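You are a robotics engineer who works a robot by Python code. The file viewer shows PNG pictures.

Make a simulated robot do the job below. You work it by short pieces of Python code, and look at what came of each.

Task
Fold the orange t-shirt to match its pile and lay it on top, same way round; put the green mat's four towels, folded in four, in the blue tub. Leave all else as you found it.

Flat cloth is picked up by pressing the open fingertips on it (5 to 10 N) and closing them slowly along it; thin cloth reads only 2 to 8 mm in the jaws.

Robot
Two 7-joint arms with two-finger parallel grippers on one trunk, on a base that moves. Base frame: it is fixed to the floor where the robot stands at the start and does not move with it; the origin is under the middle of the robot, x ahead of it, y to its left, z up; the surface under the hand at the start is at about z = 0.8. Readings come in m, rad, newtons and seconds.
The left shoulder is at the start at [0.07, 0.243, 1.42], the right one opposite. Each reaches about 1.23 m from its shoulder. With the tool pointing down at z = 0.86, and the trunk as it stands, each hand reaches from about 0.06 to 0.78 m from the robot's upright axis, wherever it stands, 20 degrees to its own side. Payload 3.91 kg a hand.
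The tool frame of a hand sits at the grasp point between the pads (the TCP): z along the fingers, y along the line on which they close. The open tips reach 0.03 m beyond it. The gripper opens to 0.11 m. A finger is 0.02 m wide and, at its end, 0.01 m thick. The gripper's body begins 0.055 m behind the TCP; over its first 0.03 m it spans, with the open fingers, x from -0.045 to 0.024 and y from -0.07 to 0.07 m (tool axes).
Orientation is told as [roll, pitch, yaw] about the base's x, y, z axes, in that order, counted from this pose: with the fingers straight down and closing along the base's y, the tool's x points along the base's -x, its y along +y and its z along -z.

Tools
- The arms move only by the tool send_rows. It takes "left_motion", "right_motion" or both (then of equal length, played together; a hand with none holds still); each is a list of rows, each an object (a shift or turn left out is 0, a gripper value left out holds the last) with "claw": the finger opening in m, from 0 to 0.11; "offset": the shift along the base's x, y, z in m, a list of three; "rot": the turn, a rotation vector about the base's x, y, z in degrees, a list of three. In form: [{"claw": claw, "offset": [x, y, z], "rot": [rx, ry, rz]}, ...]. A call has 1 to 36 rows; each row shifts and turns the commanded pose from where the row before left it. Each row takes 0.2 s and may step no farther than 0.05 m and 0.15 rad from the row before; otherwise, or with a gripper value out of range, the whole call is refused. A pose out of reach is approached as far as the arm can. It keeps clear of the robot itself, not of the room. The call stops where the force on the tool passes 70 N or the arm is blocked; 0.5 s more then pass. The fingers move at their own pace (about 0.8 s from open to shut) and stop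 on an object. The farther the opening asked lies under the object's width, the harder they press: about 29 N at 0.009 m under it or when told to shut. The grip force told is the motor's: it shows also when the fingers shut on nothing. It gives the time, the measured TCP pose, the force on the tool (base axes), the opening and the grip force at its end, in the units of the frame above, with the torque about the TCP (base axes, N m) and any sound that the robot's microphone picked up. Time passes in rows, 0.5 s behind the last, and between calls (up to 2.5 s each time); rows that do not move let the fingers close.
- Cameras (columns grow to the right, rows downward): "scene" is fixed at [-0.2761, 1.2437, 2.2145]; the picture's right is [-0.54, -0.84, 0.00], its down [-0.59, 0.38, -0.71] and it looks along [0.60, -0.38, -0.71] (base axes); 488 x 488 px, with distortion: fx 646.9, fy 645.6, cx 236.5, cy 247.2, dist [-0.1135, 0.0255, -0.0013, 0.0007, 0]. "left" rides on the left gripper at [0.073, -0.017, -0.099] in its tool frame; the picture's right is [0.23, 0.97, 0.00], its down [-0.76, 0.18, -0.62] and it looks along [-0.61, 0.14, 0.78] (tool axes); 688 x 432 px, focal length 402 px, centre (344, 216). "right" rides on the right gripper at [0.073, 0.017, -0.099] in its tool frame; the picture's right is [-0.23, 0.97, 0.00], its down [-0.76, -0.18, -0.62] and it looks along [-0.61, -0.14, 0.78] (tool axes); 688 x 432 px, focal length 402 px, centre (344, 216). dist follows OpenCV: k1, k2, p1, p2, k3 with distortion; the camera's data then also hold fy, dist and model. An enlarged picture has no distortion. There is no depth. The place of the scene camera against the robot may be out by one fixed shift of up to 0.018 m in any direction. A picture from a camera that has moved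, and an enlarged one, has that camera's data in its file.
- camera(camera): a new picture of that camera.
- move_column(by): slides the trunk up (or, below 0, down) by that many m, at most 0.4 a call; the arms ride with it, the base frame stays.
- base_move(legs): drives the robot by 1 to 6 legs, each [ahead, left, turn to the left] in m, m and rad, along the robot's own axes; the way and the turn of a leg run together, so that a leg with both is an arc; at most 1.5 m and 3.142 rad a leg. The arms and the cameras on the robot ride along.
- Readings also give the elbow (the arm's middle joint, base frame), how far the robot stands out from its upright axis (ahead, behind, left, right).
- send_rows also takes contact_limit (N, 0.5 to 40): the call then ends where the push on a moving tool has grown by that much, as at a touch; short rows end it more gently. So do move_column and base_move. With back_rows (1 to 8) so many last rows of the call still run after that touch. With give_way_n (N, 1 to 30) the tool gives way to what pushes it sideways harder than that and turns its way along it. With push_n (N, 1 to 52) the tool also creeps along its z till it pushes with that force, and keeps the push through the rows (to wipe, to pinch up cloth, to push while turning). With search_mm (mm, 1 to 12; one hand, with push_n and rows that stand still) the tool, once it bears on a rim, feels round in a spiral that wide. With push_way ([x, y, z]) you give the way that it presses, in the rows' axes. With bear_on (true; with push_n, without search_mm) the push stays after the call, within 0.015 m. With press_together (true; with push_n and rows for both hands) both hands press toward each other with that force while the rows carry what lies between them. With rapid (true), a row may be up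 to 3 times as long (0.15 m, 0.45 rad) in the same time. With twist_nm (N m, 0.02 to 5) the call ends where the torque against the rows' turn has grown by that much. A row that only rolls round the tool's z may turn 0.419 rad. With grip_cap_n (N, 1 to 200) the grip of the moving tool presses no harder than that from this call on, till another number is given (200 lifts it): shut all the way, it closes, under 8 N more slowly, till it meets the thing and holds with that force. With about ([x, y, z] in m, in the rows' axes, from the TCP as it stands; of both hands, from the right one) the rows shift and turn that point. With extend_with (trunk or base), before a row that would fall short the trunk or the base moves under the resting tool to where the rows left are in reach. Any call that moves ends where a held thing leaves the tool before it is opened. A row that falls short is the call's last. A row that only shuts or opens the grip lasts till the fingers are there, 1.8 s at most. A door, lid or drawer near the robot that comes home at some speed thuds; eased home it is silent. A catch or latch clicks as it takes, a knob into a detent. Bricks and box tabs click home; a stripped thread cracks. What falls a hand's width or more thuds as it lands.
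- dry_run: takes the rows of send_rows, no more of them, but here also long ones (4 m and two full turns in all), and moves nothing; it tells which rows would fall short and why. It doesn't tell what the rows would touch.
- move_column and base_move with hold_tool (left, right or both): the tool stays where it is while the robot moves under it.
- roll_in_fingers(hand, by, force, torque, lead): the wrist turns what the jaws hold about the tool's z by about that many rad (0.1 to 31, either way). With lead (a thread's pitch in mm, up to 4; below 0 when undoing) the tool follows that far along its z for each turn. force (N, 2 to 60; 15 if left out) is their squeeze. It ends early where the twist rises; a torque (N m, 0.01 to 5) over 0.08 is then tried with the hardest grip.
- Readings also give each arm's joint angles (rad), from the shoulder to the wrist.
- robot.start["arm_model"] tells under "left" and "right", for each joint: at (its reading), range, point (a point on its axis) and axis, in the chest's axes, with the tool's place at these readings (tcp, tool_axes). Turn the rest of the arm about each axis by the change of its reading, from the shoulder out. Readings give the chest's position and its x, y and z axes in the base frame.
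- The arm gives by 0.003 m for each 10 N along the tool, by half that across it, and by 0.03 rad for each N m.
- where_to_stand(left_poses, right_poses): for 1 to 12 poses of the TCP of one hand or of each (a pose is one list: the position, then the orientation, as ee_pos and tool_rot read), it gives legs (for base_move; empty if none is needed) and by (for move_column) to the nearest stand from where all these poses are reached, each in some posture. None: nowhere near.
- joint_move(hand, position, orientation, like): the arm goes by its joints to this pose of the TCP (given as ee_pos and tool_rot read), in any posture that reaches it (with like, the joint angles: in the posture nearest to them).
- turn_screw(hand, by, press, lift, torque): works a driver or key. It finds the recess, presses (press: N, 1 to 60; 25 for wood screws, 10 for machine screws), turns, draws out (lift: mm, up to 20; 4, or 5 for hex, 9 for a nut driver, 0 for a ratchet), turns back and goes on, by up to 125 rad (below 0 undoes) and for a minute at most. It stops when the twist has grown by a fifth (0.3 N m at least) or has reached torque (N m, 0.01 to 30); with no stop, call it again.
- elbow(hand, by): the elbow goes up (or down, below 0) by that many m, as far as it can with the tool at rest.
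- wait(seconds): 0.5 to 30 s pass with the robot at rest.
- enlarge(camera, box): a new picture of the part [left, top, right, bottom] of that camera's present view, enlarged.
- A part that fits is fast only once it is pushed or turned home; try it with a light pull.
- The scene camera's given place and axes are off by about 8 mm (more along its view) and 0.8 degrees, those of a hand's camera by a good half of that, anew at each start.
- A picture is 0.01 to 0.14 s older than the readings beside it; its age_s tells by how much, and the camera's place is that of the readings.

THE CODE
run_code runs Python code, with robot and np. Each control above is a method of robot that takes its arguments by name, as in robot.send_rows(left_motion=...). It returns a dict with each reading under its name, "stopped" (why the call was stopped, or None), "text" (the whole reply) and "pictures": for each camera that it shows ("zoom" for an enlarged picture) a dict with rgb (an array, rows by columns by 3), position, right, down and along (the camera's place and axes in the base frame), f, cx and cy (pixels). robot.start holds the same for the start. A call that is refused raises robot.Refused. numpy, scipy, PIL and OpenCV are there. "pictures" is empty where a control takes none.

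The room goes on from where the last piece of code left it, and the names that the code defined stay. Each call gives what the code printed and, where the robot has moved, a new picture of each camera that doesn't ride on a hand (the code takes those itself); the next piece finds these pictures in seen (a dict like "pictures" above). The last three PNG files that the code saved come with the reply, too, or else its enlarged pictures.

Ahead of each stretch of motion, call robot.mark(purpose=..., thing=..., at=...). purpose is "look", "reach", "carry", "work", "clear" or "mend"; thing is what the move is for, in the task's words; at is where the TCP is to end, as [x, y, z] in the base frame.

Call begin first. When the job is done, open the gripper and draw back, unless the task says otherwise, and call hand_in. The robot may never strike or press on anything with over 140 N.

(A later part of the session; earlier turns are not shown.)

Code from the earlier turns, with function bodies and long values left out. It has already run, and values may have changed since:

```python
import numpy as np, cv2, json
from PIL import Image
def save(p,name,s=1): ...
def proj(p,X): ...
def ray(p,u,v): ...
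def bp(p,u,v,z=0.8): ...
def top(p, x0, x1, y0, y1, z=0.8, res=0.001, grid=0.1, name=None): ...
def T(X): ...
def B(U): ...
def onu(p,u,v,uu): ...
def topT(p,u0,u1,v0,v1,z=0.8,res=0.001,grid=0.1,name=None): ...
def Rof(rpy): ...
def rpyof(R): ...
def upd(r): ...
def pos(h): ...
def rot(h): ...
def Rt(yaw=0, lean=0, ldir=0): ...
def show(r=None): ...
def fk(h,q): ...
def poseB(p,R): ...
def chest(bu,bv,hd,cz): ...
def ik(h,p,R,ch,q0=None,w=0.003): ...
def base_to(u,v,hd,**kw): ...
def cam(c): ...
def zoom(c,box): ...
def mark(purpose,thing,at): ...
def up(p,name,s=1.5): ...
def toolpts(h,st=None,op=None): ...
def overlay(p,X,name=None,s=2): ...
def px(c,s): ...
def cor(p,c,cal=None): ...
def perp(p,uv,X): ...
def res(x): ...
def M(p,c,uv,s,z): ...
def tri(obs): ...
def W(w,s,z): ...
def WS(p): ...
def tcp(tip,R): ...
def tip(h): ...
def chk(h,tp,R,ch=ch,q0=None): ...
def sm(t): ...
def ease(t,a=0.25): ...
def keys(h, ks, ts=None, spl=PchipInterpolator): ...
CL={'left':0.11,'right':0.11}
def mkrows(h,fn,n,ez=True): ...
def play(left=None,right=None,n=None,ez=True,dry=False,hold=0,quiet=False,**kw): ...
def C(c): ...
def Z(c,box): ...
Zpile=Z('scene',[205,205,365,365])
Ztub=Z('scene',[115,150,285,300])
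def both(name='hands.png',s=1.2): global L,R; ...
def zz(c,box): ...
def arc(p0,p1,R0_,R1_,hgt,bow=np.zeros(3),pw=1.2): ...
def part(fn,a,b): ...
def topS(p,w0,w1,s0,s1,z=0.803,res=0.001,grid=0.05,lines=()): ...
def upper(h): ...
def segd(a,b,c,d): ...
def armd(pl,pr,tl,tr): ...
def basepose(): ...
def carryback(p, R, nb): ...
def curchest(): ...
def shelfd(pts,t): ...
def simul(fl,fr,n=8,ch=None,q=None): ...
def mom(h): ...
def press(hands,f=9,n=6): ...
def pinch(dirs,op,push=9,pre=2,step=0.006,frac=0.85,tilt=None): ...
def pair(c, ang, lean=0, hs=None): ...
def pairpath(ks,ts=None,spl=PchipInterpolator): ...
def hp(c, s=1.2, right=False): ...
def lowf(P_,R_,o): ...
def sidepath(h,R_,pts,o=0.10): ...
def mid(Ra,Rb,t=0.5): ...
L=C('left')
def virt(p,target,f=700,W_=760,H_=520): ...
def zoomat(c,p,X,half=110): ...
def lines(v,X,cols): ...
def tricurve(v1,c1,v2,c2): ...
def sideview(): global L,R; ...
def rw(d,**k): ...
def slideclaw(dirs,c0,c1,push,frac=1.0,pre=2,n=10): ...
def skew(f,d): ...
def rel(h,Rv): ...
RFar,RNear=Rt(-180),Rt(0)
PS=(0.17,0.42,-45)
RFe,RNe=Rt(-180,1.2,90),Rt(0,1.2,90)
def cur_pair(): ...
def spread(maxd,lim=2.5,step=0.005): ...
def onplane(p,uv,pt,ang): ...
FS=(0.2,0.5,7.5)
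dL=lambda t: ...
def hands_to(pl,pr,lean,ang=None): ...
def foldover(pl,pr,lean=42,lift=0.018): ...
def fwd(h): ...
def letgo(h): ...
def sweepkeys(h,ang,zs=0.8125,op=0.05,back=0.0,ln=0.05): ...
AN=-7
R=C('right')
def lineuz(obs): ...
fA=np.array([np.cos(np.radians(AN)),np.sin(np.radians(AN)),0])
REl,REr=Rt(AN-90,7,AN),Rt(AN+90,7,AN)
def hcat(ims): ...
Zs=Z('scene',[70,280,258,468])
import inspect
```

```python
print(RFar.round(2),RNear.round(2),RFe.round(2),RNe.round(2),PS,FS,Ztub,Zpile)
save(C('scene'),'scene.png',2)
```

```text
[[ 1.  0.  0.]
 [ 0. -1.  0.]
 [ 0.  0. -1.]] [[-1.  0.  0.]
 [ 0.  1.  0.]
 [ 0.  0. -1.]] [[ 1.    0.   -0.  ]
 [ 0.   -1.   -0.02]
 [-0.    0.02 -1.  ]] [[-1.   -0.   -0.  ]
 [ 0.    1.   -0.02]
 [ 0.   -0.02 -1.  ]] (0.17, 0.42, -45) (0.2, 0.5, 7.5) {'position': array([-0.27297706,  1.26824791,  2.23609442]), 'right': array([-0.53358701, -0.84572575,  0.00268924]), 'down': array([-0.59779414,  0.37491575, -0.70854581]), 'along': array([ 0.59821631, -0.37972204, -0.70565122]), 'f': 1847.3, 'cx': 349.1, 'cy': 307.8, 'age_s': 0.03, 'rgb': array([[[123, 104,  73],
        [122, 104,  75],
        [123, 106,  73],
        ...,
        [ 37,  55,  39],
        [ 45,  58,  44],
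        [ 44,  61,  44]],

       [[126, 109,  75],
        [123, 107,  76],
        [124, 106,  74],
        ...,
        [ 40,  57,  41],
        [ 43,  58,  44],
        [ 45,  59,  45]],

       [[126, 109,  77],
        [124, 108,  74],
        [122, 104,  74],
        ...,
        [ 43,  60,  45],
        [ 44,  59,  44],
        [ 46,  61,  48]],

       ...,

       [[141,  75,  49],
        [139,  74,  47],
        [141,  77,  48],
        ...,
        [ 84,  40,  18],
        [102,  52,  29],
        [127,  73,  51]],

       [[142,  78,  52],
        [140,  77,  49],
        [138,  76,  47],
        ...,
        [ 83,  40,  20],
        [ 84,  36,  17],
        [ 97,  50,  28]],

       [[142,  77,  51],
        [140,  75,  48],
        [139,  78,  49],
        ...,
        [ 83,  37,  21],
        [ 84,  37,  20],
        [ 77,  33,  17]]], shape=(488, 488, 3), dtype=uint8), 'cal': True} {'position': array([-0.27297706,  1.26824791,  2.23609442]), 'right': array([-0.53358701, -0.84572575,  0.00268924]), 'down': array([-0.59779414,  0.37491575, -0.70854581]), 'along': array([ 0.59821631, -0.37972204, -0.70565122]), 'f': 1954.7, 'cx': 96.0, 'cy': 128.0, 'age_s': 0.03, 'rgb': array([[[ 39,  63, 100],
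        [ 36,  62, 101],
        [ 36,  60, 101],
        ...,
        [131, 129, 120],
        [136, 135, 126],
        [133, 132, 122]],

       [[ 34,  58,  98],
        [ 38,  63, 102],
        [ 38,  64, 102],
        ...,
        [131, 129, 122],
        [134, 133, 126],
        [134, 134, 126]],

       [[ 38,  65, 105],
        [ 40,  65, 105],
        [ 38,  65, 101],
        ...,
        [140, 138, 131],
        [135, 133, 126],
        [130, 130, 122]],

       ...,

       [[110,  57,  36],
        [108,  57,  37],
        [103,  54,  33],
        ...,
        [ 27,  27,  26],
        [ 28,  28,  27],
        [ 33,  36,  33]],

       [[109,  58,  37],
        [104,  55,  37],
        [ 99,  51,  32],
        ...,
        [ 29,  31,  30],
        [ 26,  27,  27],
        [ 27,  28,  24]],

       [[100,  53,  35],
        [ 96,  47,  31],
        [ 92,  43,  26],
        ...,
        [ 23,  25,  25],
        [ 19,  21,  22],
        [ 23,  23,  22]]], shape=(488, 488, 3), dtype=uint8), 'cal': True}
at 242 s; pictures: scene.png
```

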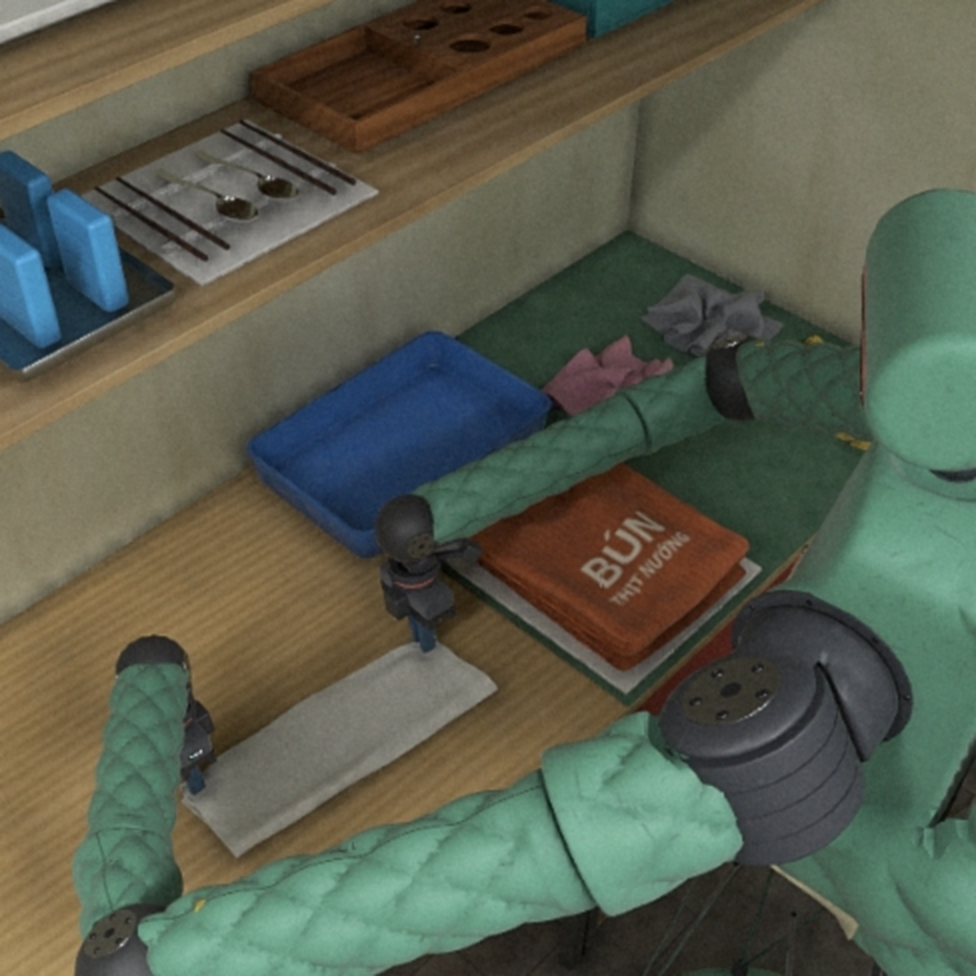

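```python
pl0,pr0=tip('left'),tip('right')
Rl,Rr=Rt(-97,12,AN),Rt(83,12,AN)
fl=keys('left',[(pl0+[-0.012,0.001,0.03],None),((0.85,0.912,0.885),mid(rot('left'),Rl)),((0.805,0.918,0.908),Rl)],ts=[0.3,0.65,1])
fr=keys('right',[(pr0+[-0.012,0.001,0.03],None),((0.80,0.534,0.882),mid(rot('right'),Rr)),((0.752,0.538,0.905),Rr)],ts=[0.3,0.65,1])
mark('mend','white towel',(0.78,0.73,0.935))
r=play(fl,fr,n=8)
both();save(Z('scene',[40,260,268,488]),'z.png',1.6)
```

```text
8 rows
stopped: None  t 244.2
left pos [0.8106 0.9168 0.9346] rpyT [-12.   -0.1 -97.1] F [-0.1 -1.9  0.1] open 0.0027 grip 28.6 elbow [0.47 1.22 1.26] q [ 1.06  0.98 -1.49  1.84  1.32 -1.49 -0.95]
right pos [0.7579 0.537  0.9329] rpyT [11.9 -0.2 82.7] F [ 0.   1.7 -0.1] open 0.0031 grip 25.5 elbow [0.69 0.04 1.13] q [ 0.86  0.62 -1.35  2.    1.17 -1.6   0.  ]
base [0.205 0.503] 7.5 chest z 1.4206 out [0.76, 0.27, 0.76, 0.61]
at 244 s; pictures: scene, hands.png, z.png
```

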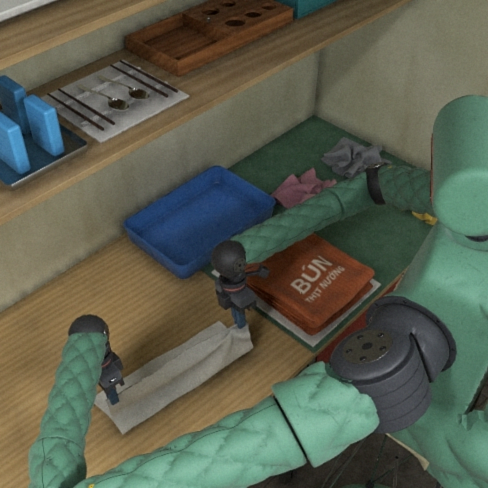

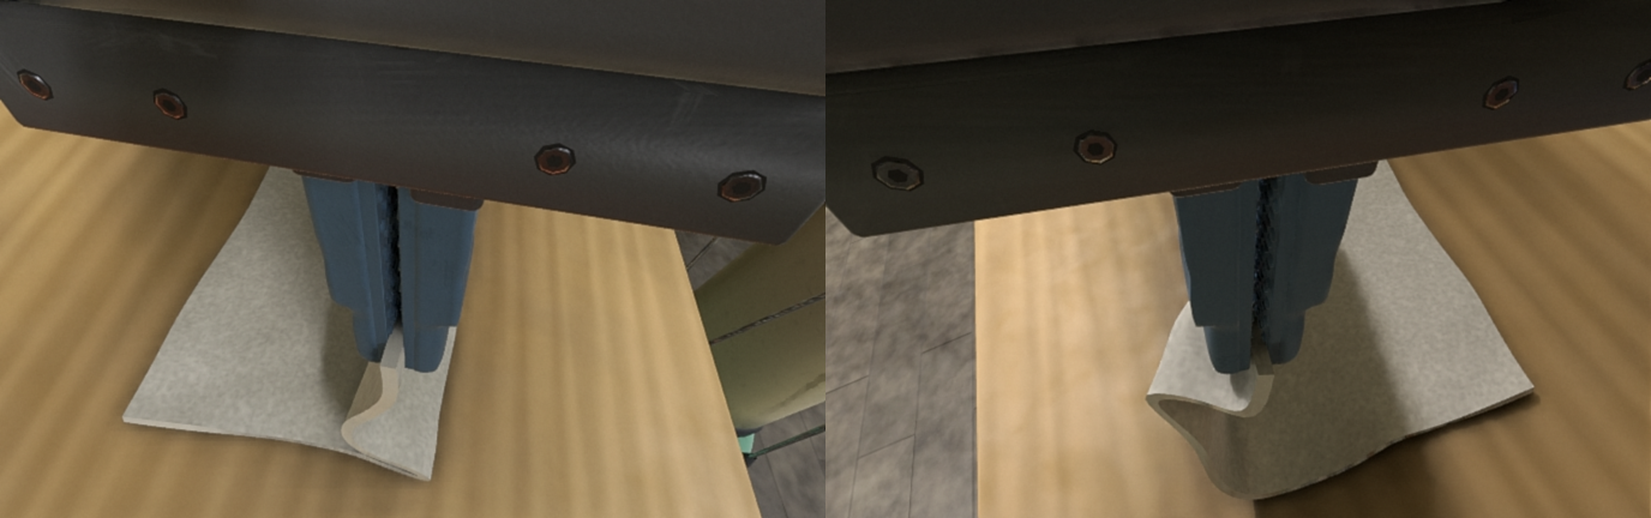

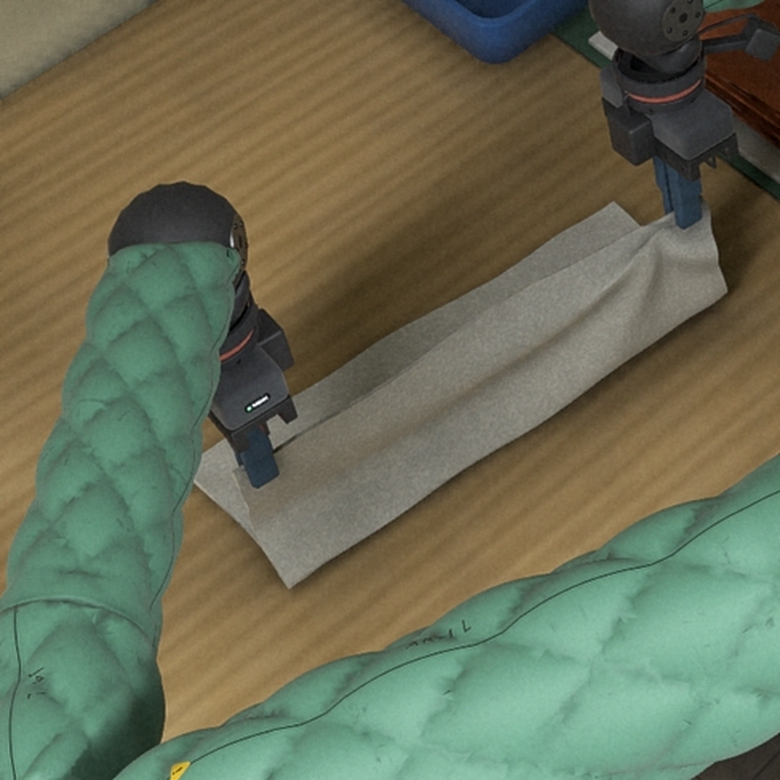

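```python
print(T(bp(L,*hp((124,418)),0.803)).round(4),T(bp(R,*hp((1534,389),right=True),0.803)).round(4))
print(T(bp(L,*hp((432,478)),0.803)).round(4),T(bp(R,*hp((1250,498),right=True),0.803)).round(4))
print(tip('left'),tip('right'))
```

```text
[0.9084 0.928  0.803 ] [0.8586 0.5151 0.803 ]
[0.7691 0.932  0.803 ] [0.7246 0.522  0.803 ]
[0.80437104 0.91753597 0.90525289] [0.75171937 0.53782937 0.90354676]
at 244 s; pictures: none, as the robot has not moved
```

```python
fl,fr=foldover((0.886,0.9145,0.821),(0.829,0.535,0.821),lean=42)
mark('work','white towel',(0.875,0.725,0.843))
r=play(fl,fr,n=9)
both();save(Z('scene',[40,260,268,488]),'z.png',1.6)
```

```text
9 rows
stopped: None  t 247.4
left pos [0.9047 0.9124 0.844 ] rpyT [-41.9   0.4 -99. ] F [-0.3 -2.1  0.1] open 0.0026 grip 28.6 elbow [0.61 1.08 1.2 ] q [ 1.08  0.61 -1.58  1.2   1.52 -1.84 -1.23]
right pos [0.849  0.5325 0.8434] rpyT [42.1  0.2 81.7] F [0.3 1.7 0.2] open 0.0027 grip 24.9 elbow [0.7  0.1  1.09] q [ 0.82  0.49 -1.28  1.46  1.61 -1.69 -0.38]
base [0.205 0.503] 7.5 chest z 1.4211 out [0.94, 0.27, 0.6, 0.56]
at 247 s; pictures: scene, hands.png, z.png
```

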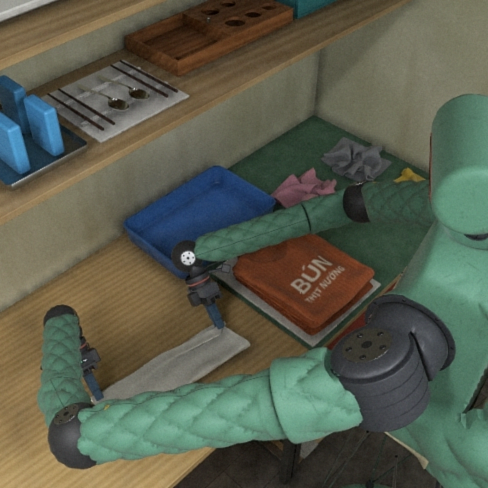

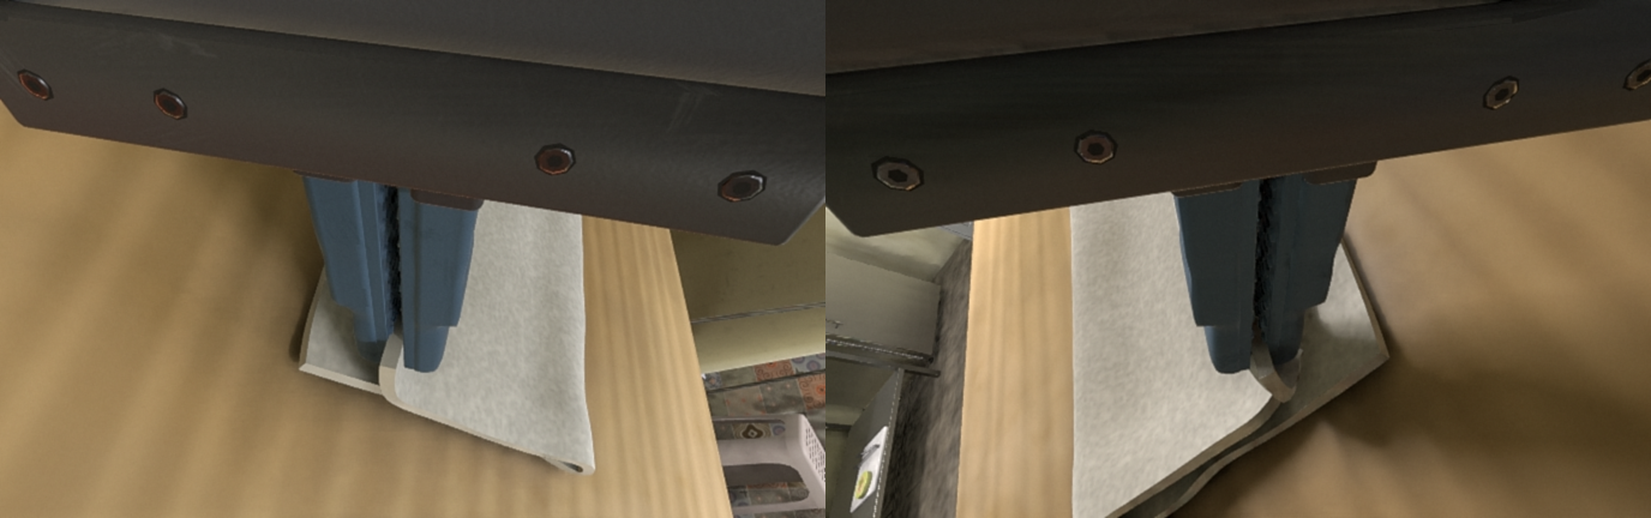

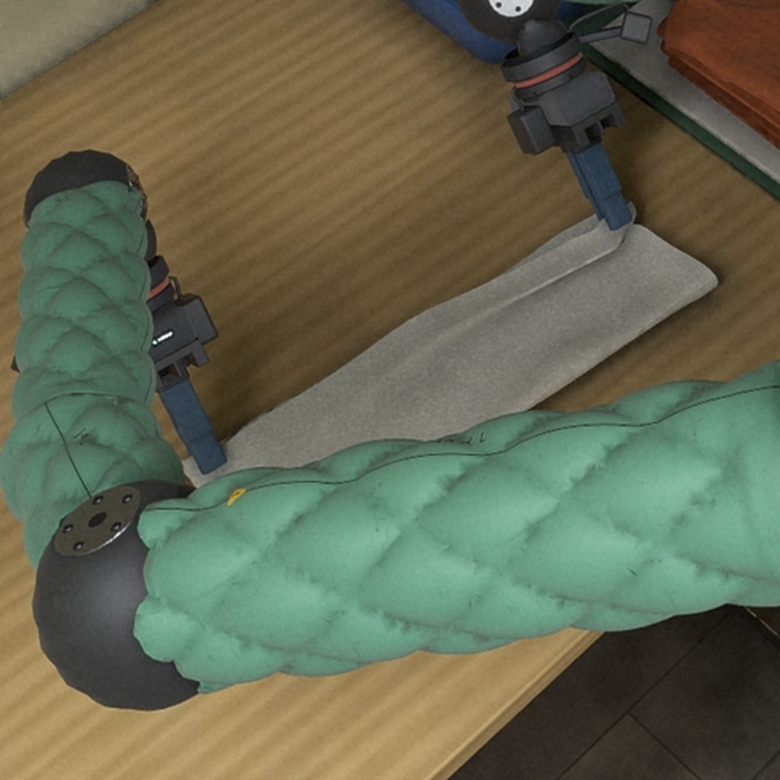

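```python
save(Z('scene',[150,300,260,410]),'z.png',1.7)
Image.fromarray(zz('right',[230,60,450,230])).save('zr.png')
```

```text
at 247 s; pictures: z.png, zr.png
```

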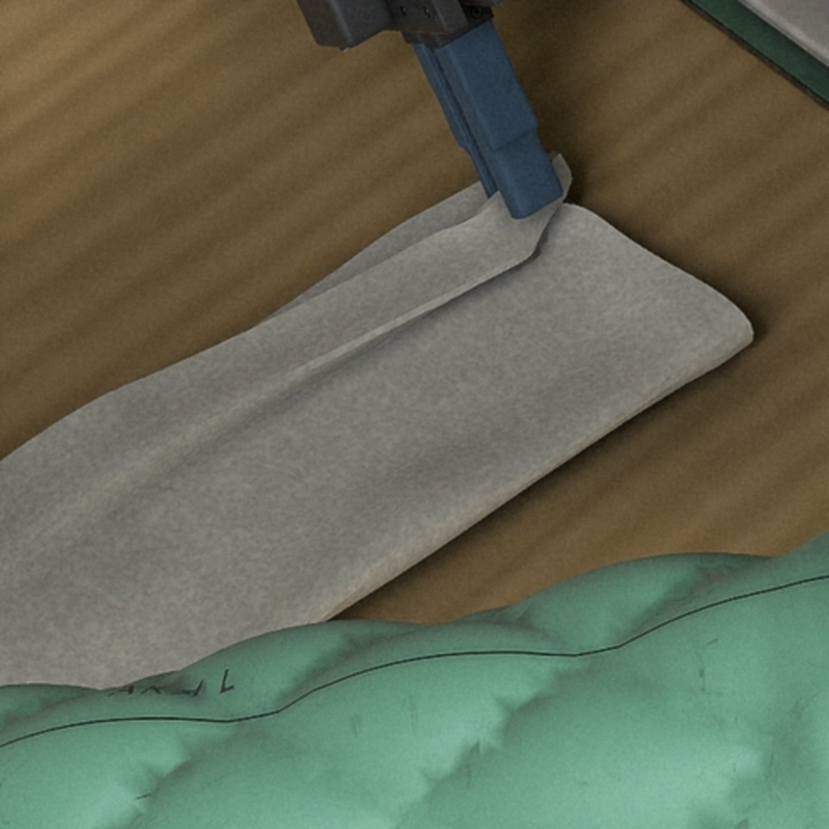

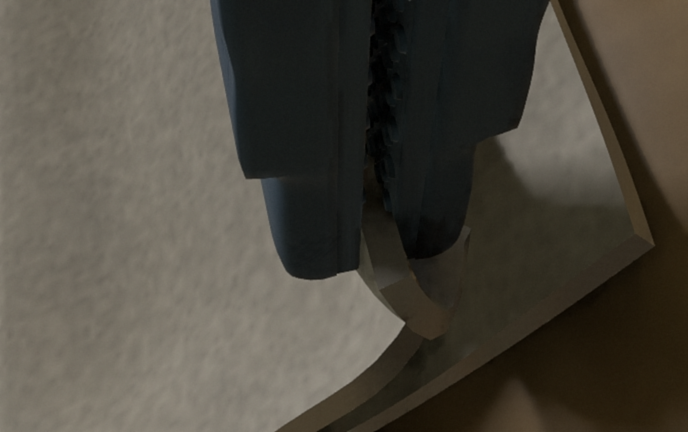

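```python
zc=Z('scene',[150,300,260,410])
print('spine right',T(bp(zc,*px((752,338),1.7),0.805)).round(4))
pl,pr=tip('left'),tip('right')
fl=keys('left',[(pl+[0.003,0,0.003],None),(pl+[0.005,0,0.0],None)],ts=[0.5,1])
fr=keys('right',[(pr+[0.011,-0.001,0.018],None),(pr+[0.019,-0.002,0.006],None)],ts=[0.5,1])
mark('work','white towel',(0.868,0.531,0.85))
r=play(fl,fr,n=5)
both();save(Z('scene',[150,300,260,410]),'z.png',1.4)
```

```text
spine right [0.7376 0.5136 0.805 ]
5 rows
stopped: None  t 248.9
left pos [0.9097 0.9123 0.8435] rpyT [-41.9   0.4 -99. ] F [-0.3 -1.8  0.2] open 0.0026 grip 29.3 elbow [0.61 1.08 1.2 ] q [ 1.09  0.6  -1.58  1.18  1.52 -1.85 -1.23]
right pos [0.8673 0.5299 0.8493] rpyT [42.1  0.2 81.7] F [-0.   1.6 -0.2] open 0.0027 grip 24.8 elbow [0.7  0.11 1.1 ] q [ 0.84  0.48 -1.27  1.43  1.61 -1.71 -0.4 ]
base [0.205 0.503] 7.5 chest z 1.4211 out [0.95, 0.27, 0.6, 0.56]
at 249 s; pictures: scene, hands.png, z.png
```

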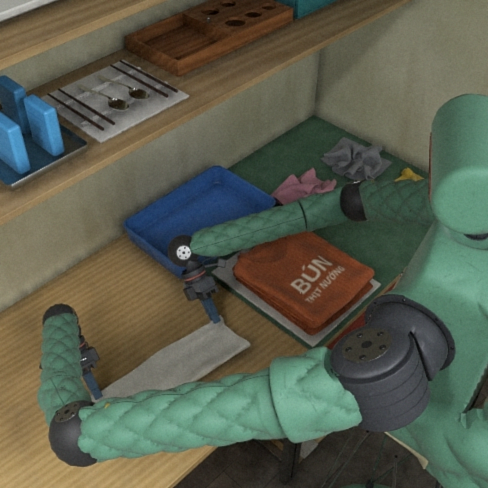

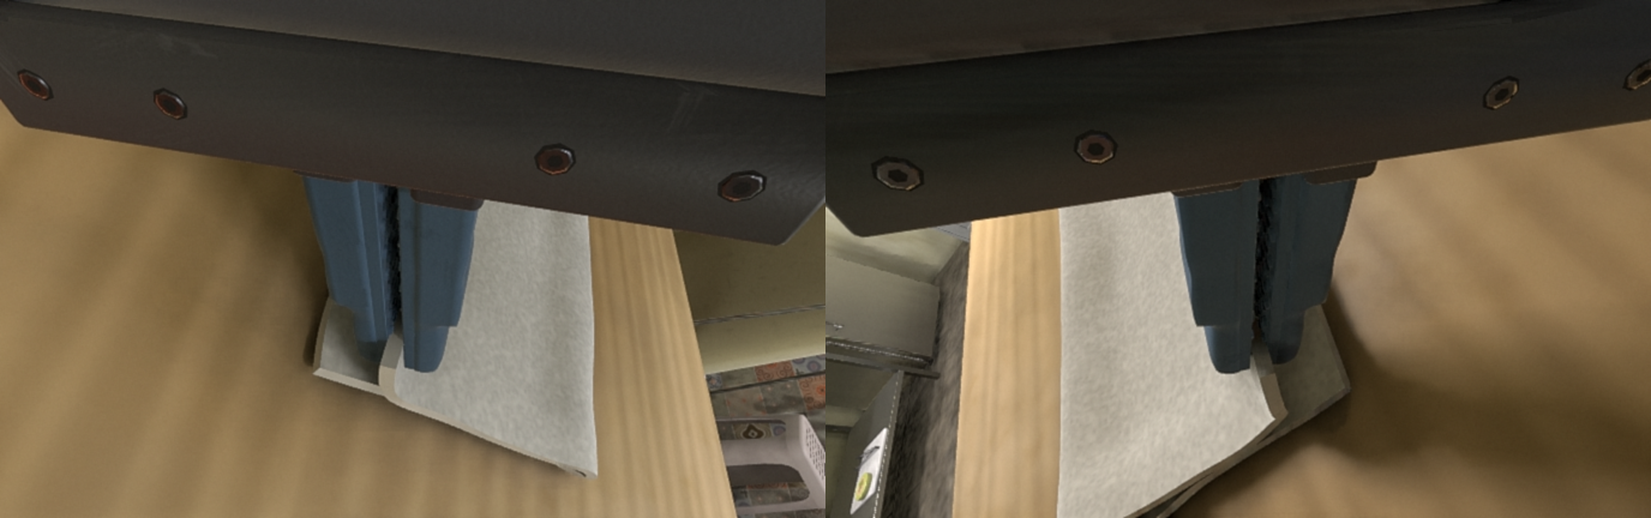

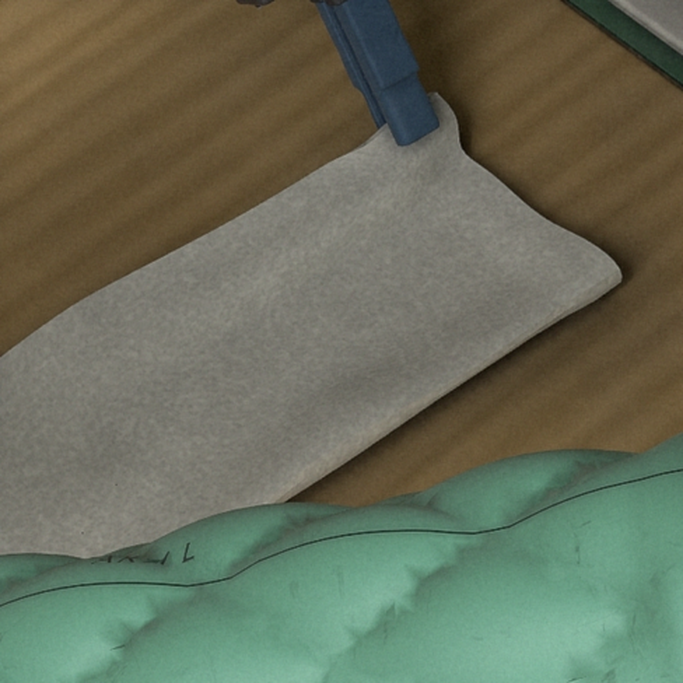

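```python
mark('clear','white towel',(0.91,0.72,0.87))
r=play(letgo('left'),letgo('right'),n=5)
both();save(Z('scene',[60,290,268,450]),'z.png',1.6)
```

```text
5 rows
stopped: None  t 250.4
left pos [0.9229 0.9103 0.8644] rpyT [-41.9   0.1 -98.9] F [-0.  -0.5  0.4] open 0.05 grip 0.2 elbow [0.62 1.08 1.21] q [ 1.1   0.59 -1.56  1.18  1.53 -1.88 -1.23]
right pos [0.8816 0.5283 0.8703] rpyT [42.4  0.  81.6] F [-0.1  0.5 -0.1] open 0.0502 grip 0.0 elbow [0.71 0.1  1.11] q [ 0.87  0.48 -1.26  1.42  1.64 -1.73 -0.4 ]
base [0.205 0.503] 7.5 chest z 1.4204 out [0.96, 0.27, 0.6, 0.56]
at 250 s; pictures: scene, hands.png, z.png
```

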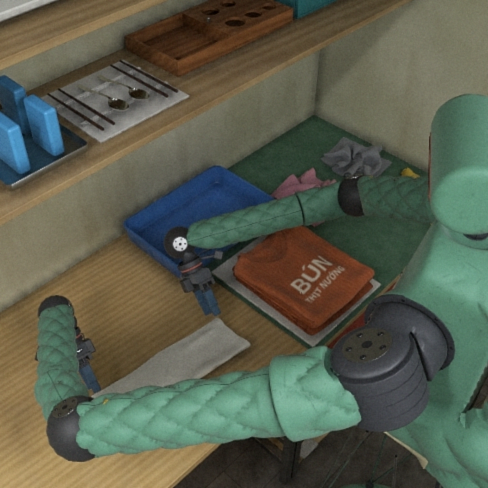

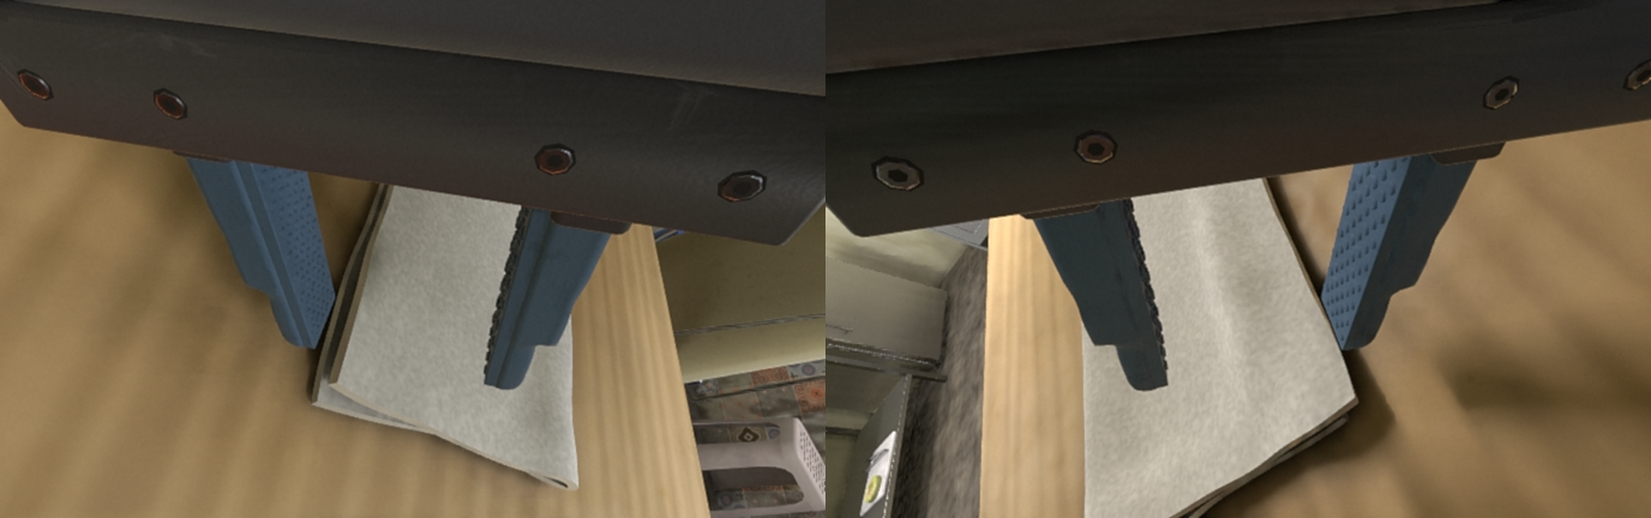

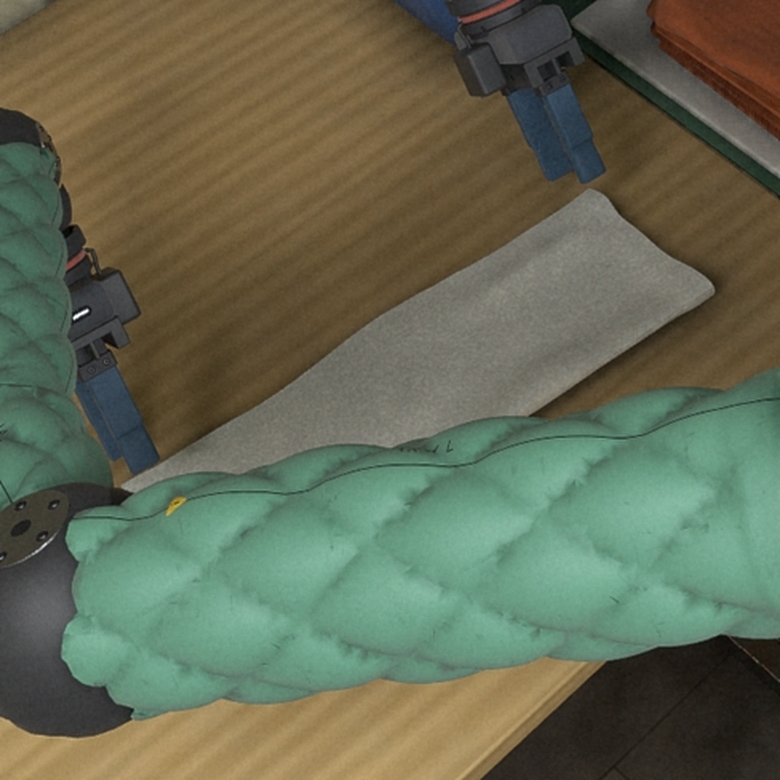

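```python
zc=Z('scene',[60,290,268,450])
a=T(bp(L,*hp((578,487)),0.806));b=T(bp(L,*hp((314,402)),0.802));c=T(bp(zc,*px((714,291),1.6),0.806));d=T(bp(R,*hp((1350,422),right=True),0.802))
print(a.round(4),b.round(4),c.round(4),d.round(4),T(bp(zc,*px((592,190),1.6),0.81)).round(4),T(bp(zc,*px((378,317),1.6),0.81)).round(4))
cen=(a+b+c+d)/4;print(cen,np.degrees(np.arctan2(*((a+b-c-d)[[1,0]])))-90)
zt=Z('scene',[110,150,290,290]);topT(zt,0.95,1.4,0.0,0.6,z=0.872,res=0.0008,grid=0.05,name='t.png')
show()
```

```text
[0.7579 0.9305 0.806 ] [0.9072 0.9288 0.802 ] [0.7381 0.5134 0.806 ] [0.8578 0.5125 0.802 ] [0.8682 0.5123 0.81  ] [0.8947 0.7045 0.81  ]
[0.81525537 0.72128809 0.804     ] -4.746692200582103
left pos [0.9229 0.9103 0.8644] rpyT [-41.9   0.1 -98.9] F [-0.  -0.5  0.4] open 0.05 grip 0.2 elbow [0.62 1.08 1.21] q [ 1.1   0.59 -1.56  1.18  1.53 -1.88 -1.23]
right pos [0.8816 0.5283 0.8703] rpyT [42.4  0.  81.6] F [-0.1  0.5 -0.1] open 0.0502 grip 0.0 elbow [0.71 0.1  1.11] q [ 0.87  0.48 -1.26  1.42  1.64 -1.73 -0.4 ]
base [0.205 0.503] 7.5 chest z 1.4204 out [0.96, 0.27, 0.6, 0.56]
at 250 s; pictures: t.png
```

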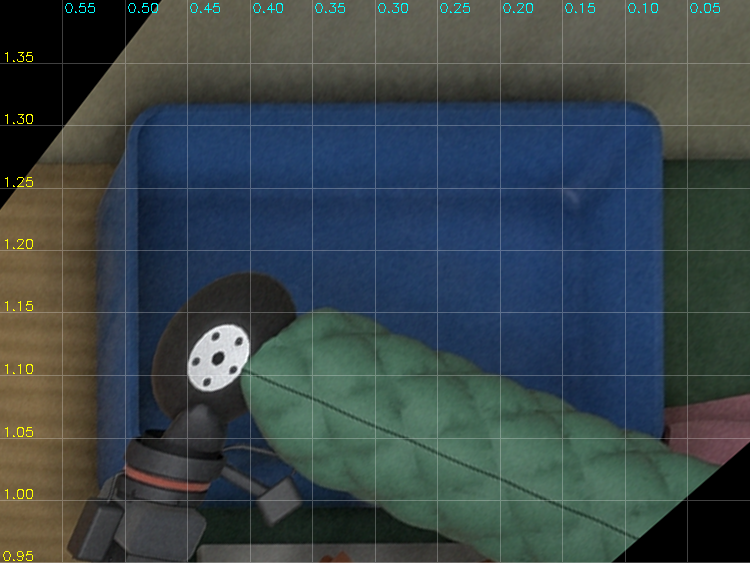

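```python
RC=Rt(-5.5)
pr=tip('right');pl=tip('left')
fr=keys('right',[((0.86,0.60,0.885),mid(rot('right'),RC,0.45),0.06),((0.817,0.712,0.875),mid(rot('right'),RC,0.93),0.07),((0.815,0.721,0.85),RC,0.07)],ts=[0.4,0.82,1])
fl=keys('left',[((0.905,0.935,0.90),mid(rot('left'),Rt(-115),0.4),0.055),((0.86,0.98,0.99),Rt(-115),0.058)],ts=[0.4,1])
q=simul(fl,fr,6)
# carry simulation
k=[((0.815,0.721,0.81),RC),((0.82,0.715,1.04),RC),((1.0,0.50,1.10),Rt(40,15,180)),((1.2,0.22,1.085),Rt(90,30,180)),((1.27,0.19,1.0),Rt(90,30,180)),((1.2,0.19,0.90),Rt(90,20,180)),((1.10,0.19,0.83),Rt(90,10,180))]
for p,R_ in k:
    q=simul(lambda t:fl(1),lambda t:(np.array(p),R_,0),0,q=q)
```

```text
0.00 l e0.000 q[ 1.1  0.6 -1.6  1.1  1.5 -1.9 -1.3] elb[0.63 1.07 1.21] shelf0.32 rwall1.23 r e0.000 q[ 0.9  0.5 -1.3  1.4  1.6 -1.7 -0.4] elb[0.72 0.11 1.11] shelf0.35 rwall0.60 d0.38
0.17 l e0.000 q[ 1.1  0.7 -1.5  1.3  1.5 -1.8 -1.3] elb[0.61 1.1  1.22] shelf0.30 rwall1.23 r e0.000 q[ 0.9  0.5 -1.2  1.5  1.6 -1.6 -0.1] elb[0.72 0.1  1.11] shelf0.33 rwall0.58 d0.37
0.33 l e0.000 q[ 1.1  0.7 -1.5  1.4  1.5 -1.7 -1.3] elb[0.58 1.13 1.24] shelf0.28 rwall1.23 r e0.000 q[ 0.9  0.5 -1.2  1.6  1.4 -1.5  0.3] elb[0.72 0.1  1.11] shelf0.31 rwall0.59 d0.35
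0.50 l e0.000 q[ 1.1  0.8 -1.5  1.5  1.4 -1.7 -1.3] elb[0.56 1.16 1.26] shelf0.26 rwall1.23 r e0.000 q[ 0.9  0.4 -1.2  1.6  1.3 -1.5  0.7] elb[0.72 0.12 1.1 ] shelf0.30 rwall0.61 d0.32
0.67 l e0.000 q[ 1.1  0.9 -1.5  1.6  1.4 -1.6 -1.3] elb[0.53 1.19 1.27] shelf0.24 rwall1.23 r e0.000 q[ 0.9  0.3 -1.3  1.7  1.1 -1.5  1.1] elb[0.72 0.17 1.08] shelf0.32 rwall0.66 d0.29
0.83 l e0.000 q[ 1.1  1.  -1.4  1.7  1.3 -1.5 -1.3] elb[0.49 1.21 1.29] shelf0.22 rwall1.23 r e0.000 q[ 0.8  0.3 -1.3  1.7  0.9 -1.6  1.4] elb[0.72 0.22 1.07] shelf0.34 rwall0.70 d0.26
1.00 l e0.000 q[ 1.1  1.1 -1.4  1.8  1.3 -1.4 -1.4] elb[0.44 1.24 1.31] shelf0.22 rwall1.23 r e0.000 q[ 0.8  0.2 -1.3  1.6  0.8 -1.6  1.5] elb[0.71 0.23 1.06] shelf0.36 rwall0.72 d0.26
0.00 l e0.000 q[ 1.1  1.1 -1.4  1.8  1.3 -1.4 -1.4] elb[0.44 1.24 1.31] shelf0.22 rwall1.23 r e0.000 q[ 0.8  0.2 -1.4  1.6  0.8 -1.6  1.5] elb[0.7  0.23 1.05] shelf0.40 rwall0.72 d0.26
0.00 l e0.000 q[ 1.1  1.1 -1.4  1.8  1.3 -1.4 -1.4] elb[0.44 1.24 1.31] shelf0.22 rwall1.23 r e0.000 q[ 1.   0.2 -1.2  1.8  1.  -1.9  1.6] elb[0.76 0.24 1.13] shelf0.22 rwall0.72 d0.27
0.00 l e0.000 q[ 1.1  1.1 -1.4  1.8  1.3 -1.4 -1.4] elb[0.44 1.24 1.31] shelf0.22 rwall1.23 r e0.000 q[ 1.2  0.6 -1.2  1.9  1.  -1.6  0.5] elb[0.77 0.04 1.25] shelf0.09 rwall0.52 d0.49
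0.00 l e0.000 q[ 1.1  1.1 -1.4  1.8  1.3 -1.4 -1.4] elb[0.44 1.24 1.31] shelf0.22 rwall1.23 r e0.000 q[ 1.2  0.9 -1.3  1.5  1.  -1.1 -0.7] elb[ 0.7  -0.09  1.31] shelf0.10 rwall0.39 d0.80
0.00 l e0.000 q[ 1.1  1.1 -1.4  1.8  1.3 -1.4 -1.4] elb[0.44 1.24 1.31] shelf0.22 rwall1.23 r e0.000 q[ 1.2  0.8 -1.4  1.3  1.  -1.  -0.9] elb[ 0.73 -0.04  1.27] shelf0.16 rwall0.44 d0.84
0.00 l e0.000 q[ 1.1  1.1 -1.4  1.8  1.3 -1.4 -1.4] elb[0.44 1.24 1.31] shelf0.22 rwall1.23 r e0.000 q[ 1.1  0.8 -1.4  1.3  1.1 -1.  -0.9] elb[ 0.71 -0.05  1.24] shelf0.22 rwall0.43 d0.83
0.00 l e0.000 q[ 1.1  1.1 -1.4  1.8  1.3 -1.4 -1.4] elb[0.44 1.24 1.31] shelf0.22 rwall1.23 r e0.000 q[ 1.   0.9 -1.4  1.4  1.1 -1.1 -0.8] elb[ 0.68 -0.08  1.23] shelf0.28 rwall0.41 d0.82
at 250 s; pictures: none, as the robot has not moved
```

```python
fl=keys('left',[((0.905,0.93,0.89),mid(rot('left'),Rt(-115),0.4),0.055),((0.89,0.955,0.97),Rt(-115),0.058)],ts=[0.4,1])
mark('reach','white towel',(0.815,0.721,0.88))
r=play(fl,fr,n=12)
both();save(Z('scene',[60,290,268,450]),'z.png',1.6)
```

```text
18 rows
stopped: None  t 254.2
left pos [0.8909 0.9558 1.    ] rpyT [  -0.2    0.  -114.9] F [0.  0.1 0. ] open 0.058 grip 0.1 elbow [0.47 1.22 1.29] q [ 1.15  1.   -1.44  1.79  1.29 -1.4  -1.34]
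right pos [0.8149 0.7218 0.8796] rpyT [-0.3  0.2 -5.2] F [-0.4 -0.1  0.2] open 0.069 grip 0.0 elbow [0.72 0.22 1.08] q [ 0.86  0.26 -1.38  1.66  0.89 -1.61  1.55]
base [0.205 0.503] 7.5 chest z 1.4207 out [0.81, 0.27, 0.77, 0.42]
at 254 s; pictures: scene, hands.png, z.png
```

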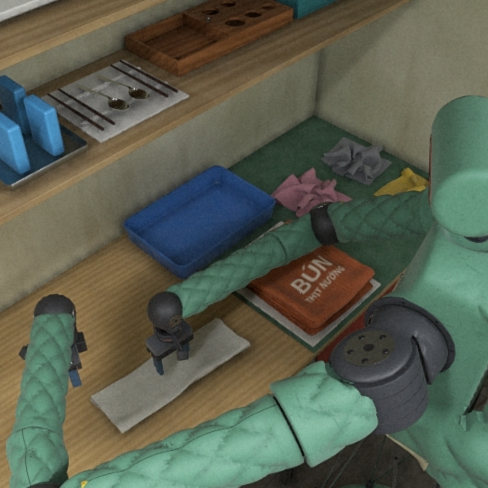

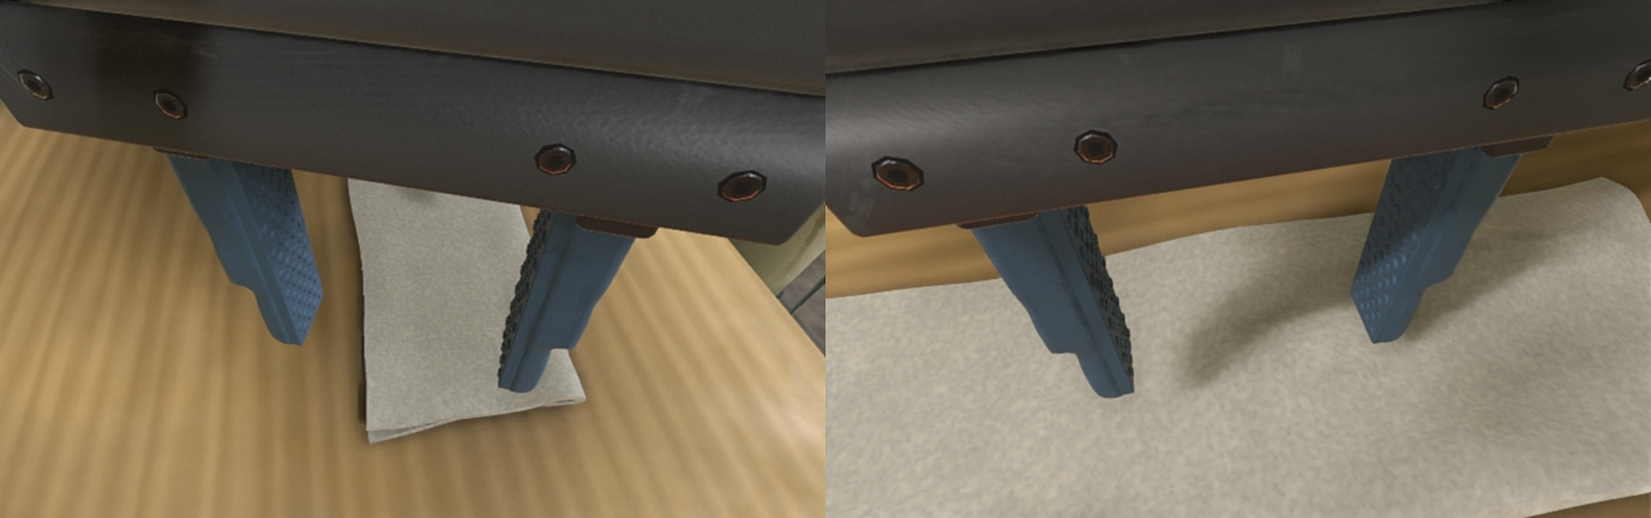

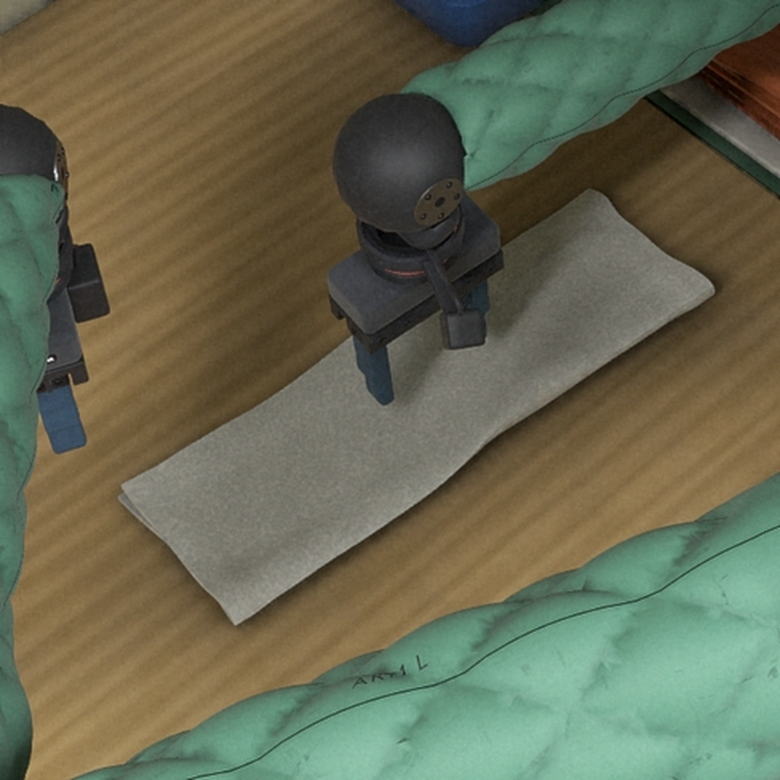

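```python
zc=Z('scene',[60,290,268,450])
a=topT(zc,0.68,0.96,0.46,0.98,z=0.808,res=0.0006,grid=0.05)
b=topT(R,0.68,0.96,0.46,0.98,z=0.808,res=0.0006,grid=0.05)
Image.fromarray(np.vstack([a,b])).save('t.png')
```

```text
at 254 s; pictures: t.png
```

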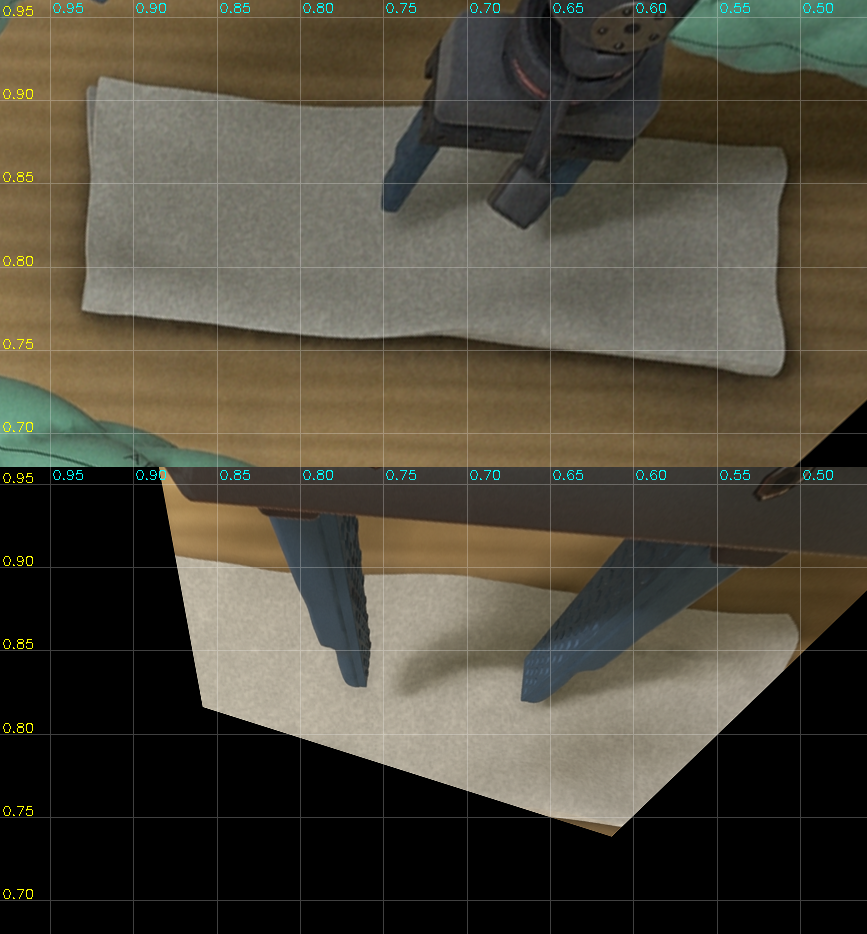

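```python
mark('reach','white towel',(0.825,0.720,0.84))
r=play(None,keys('right',[((0.825,0.720,0.814),RC,0.07)]),n=3,quiet=True)
mark('work','white towel',(0.825,0.720,0.835))
press(['right'],10,5)
```

```text
right F tool [ 0.1 -0.6 -9.3] centre of pressure (tool x,y) [-0.0036 -0.0051] tip [0.8253 0.7192 0.806 ] y axis [0.1 1.  0. ]
at 256 s; pictures: scene
```

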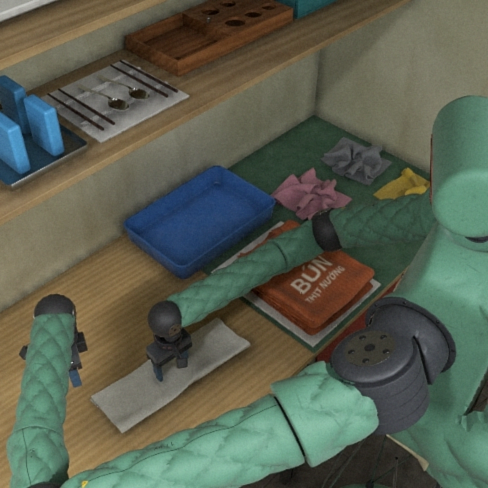

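```python
r=pinch({'right':(0,0)},0.07,push=10,pre=0,step=0.007,frac=0)
both();save(Z('scene',[60,290,268,450]),'z.png',1.6)
```

```text
stopped: None  t 260.6
left pos [0.8907 0.9555 1.0001] rpyT [  -0.2    0.  -114.9] F [ 0.   0.  -0.2] open 0.058 grip 0.1 elbow [0.47 1.22 1.29] q [ 1.15  1.   -1.44  1.79  1.29 -1.4  -1.34]
right pos [0.8253 0.7205 0.8359] rpyT [ 0.  -0.5 -5.5] F [ 0.3 -0.6 10.6] open 0.0105 grip 25.1 elbow [0.71 0.23 1.07] q [ 0.83  0.25 -1.39  1.59  0.84 -1.54  1.51]
base [0.205 0.503] 7.5 chest z 1.4207 out [0.81, 0.27, 0.77, 0.42]
at 261 s; pictures: scene, hands.png, z.png
```

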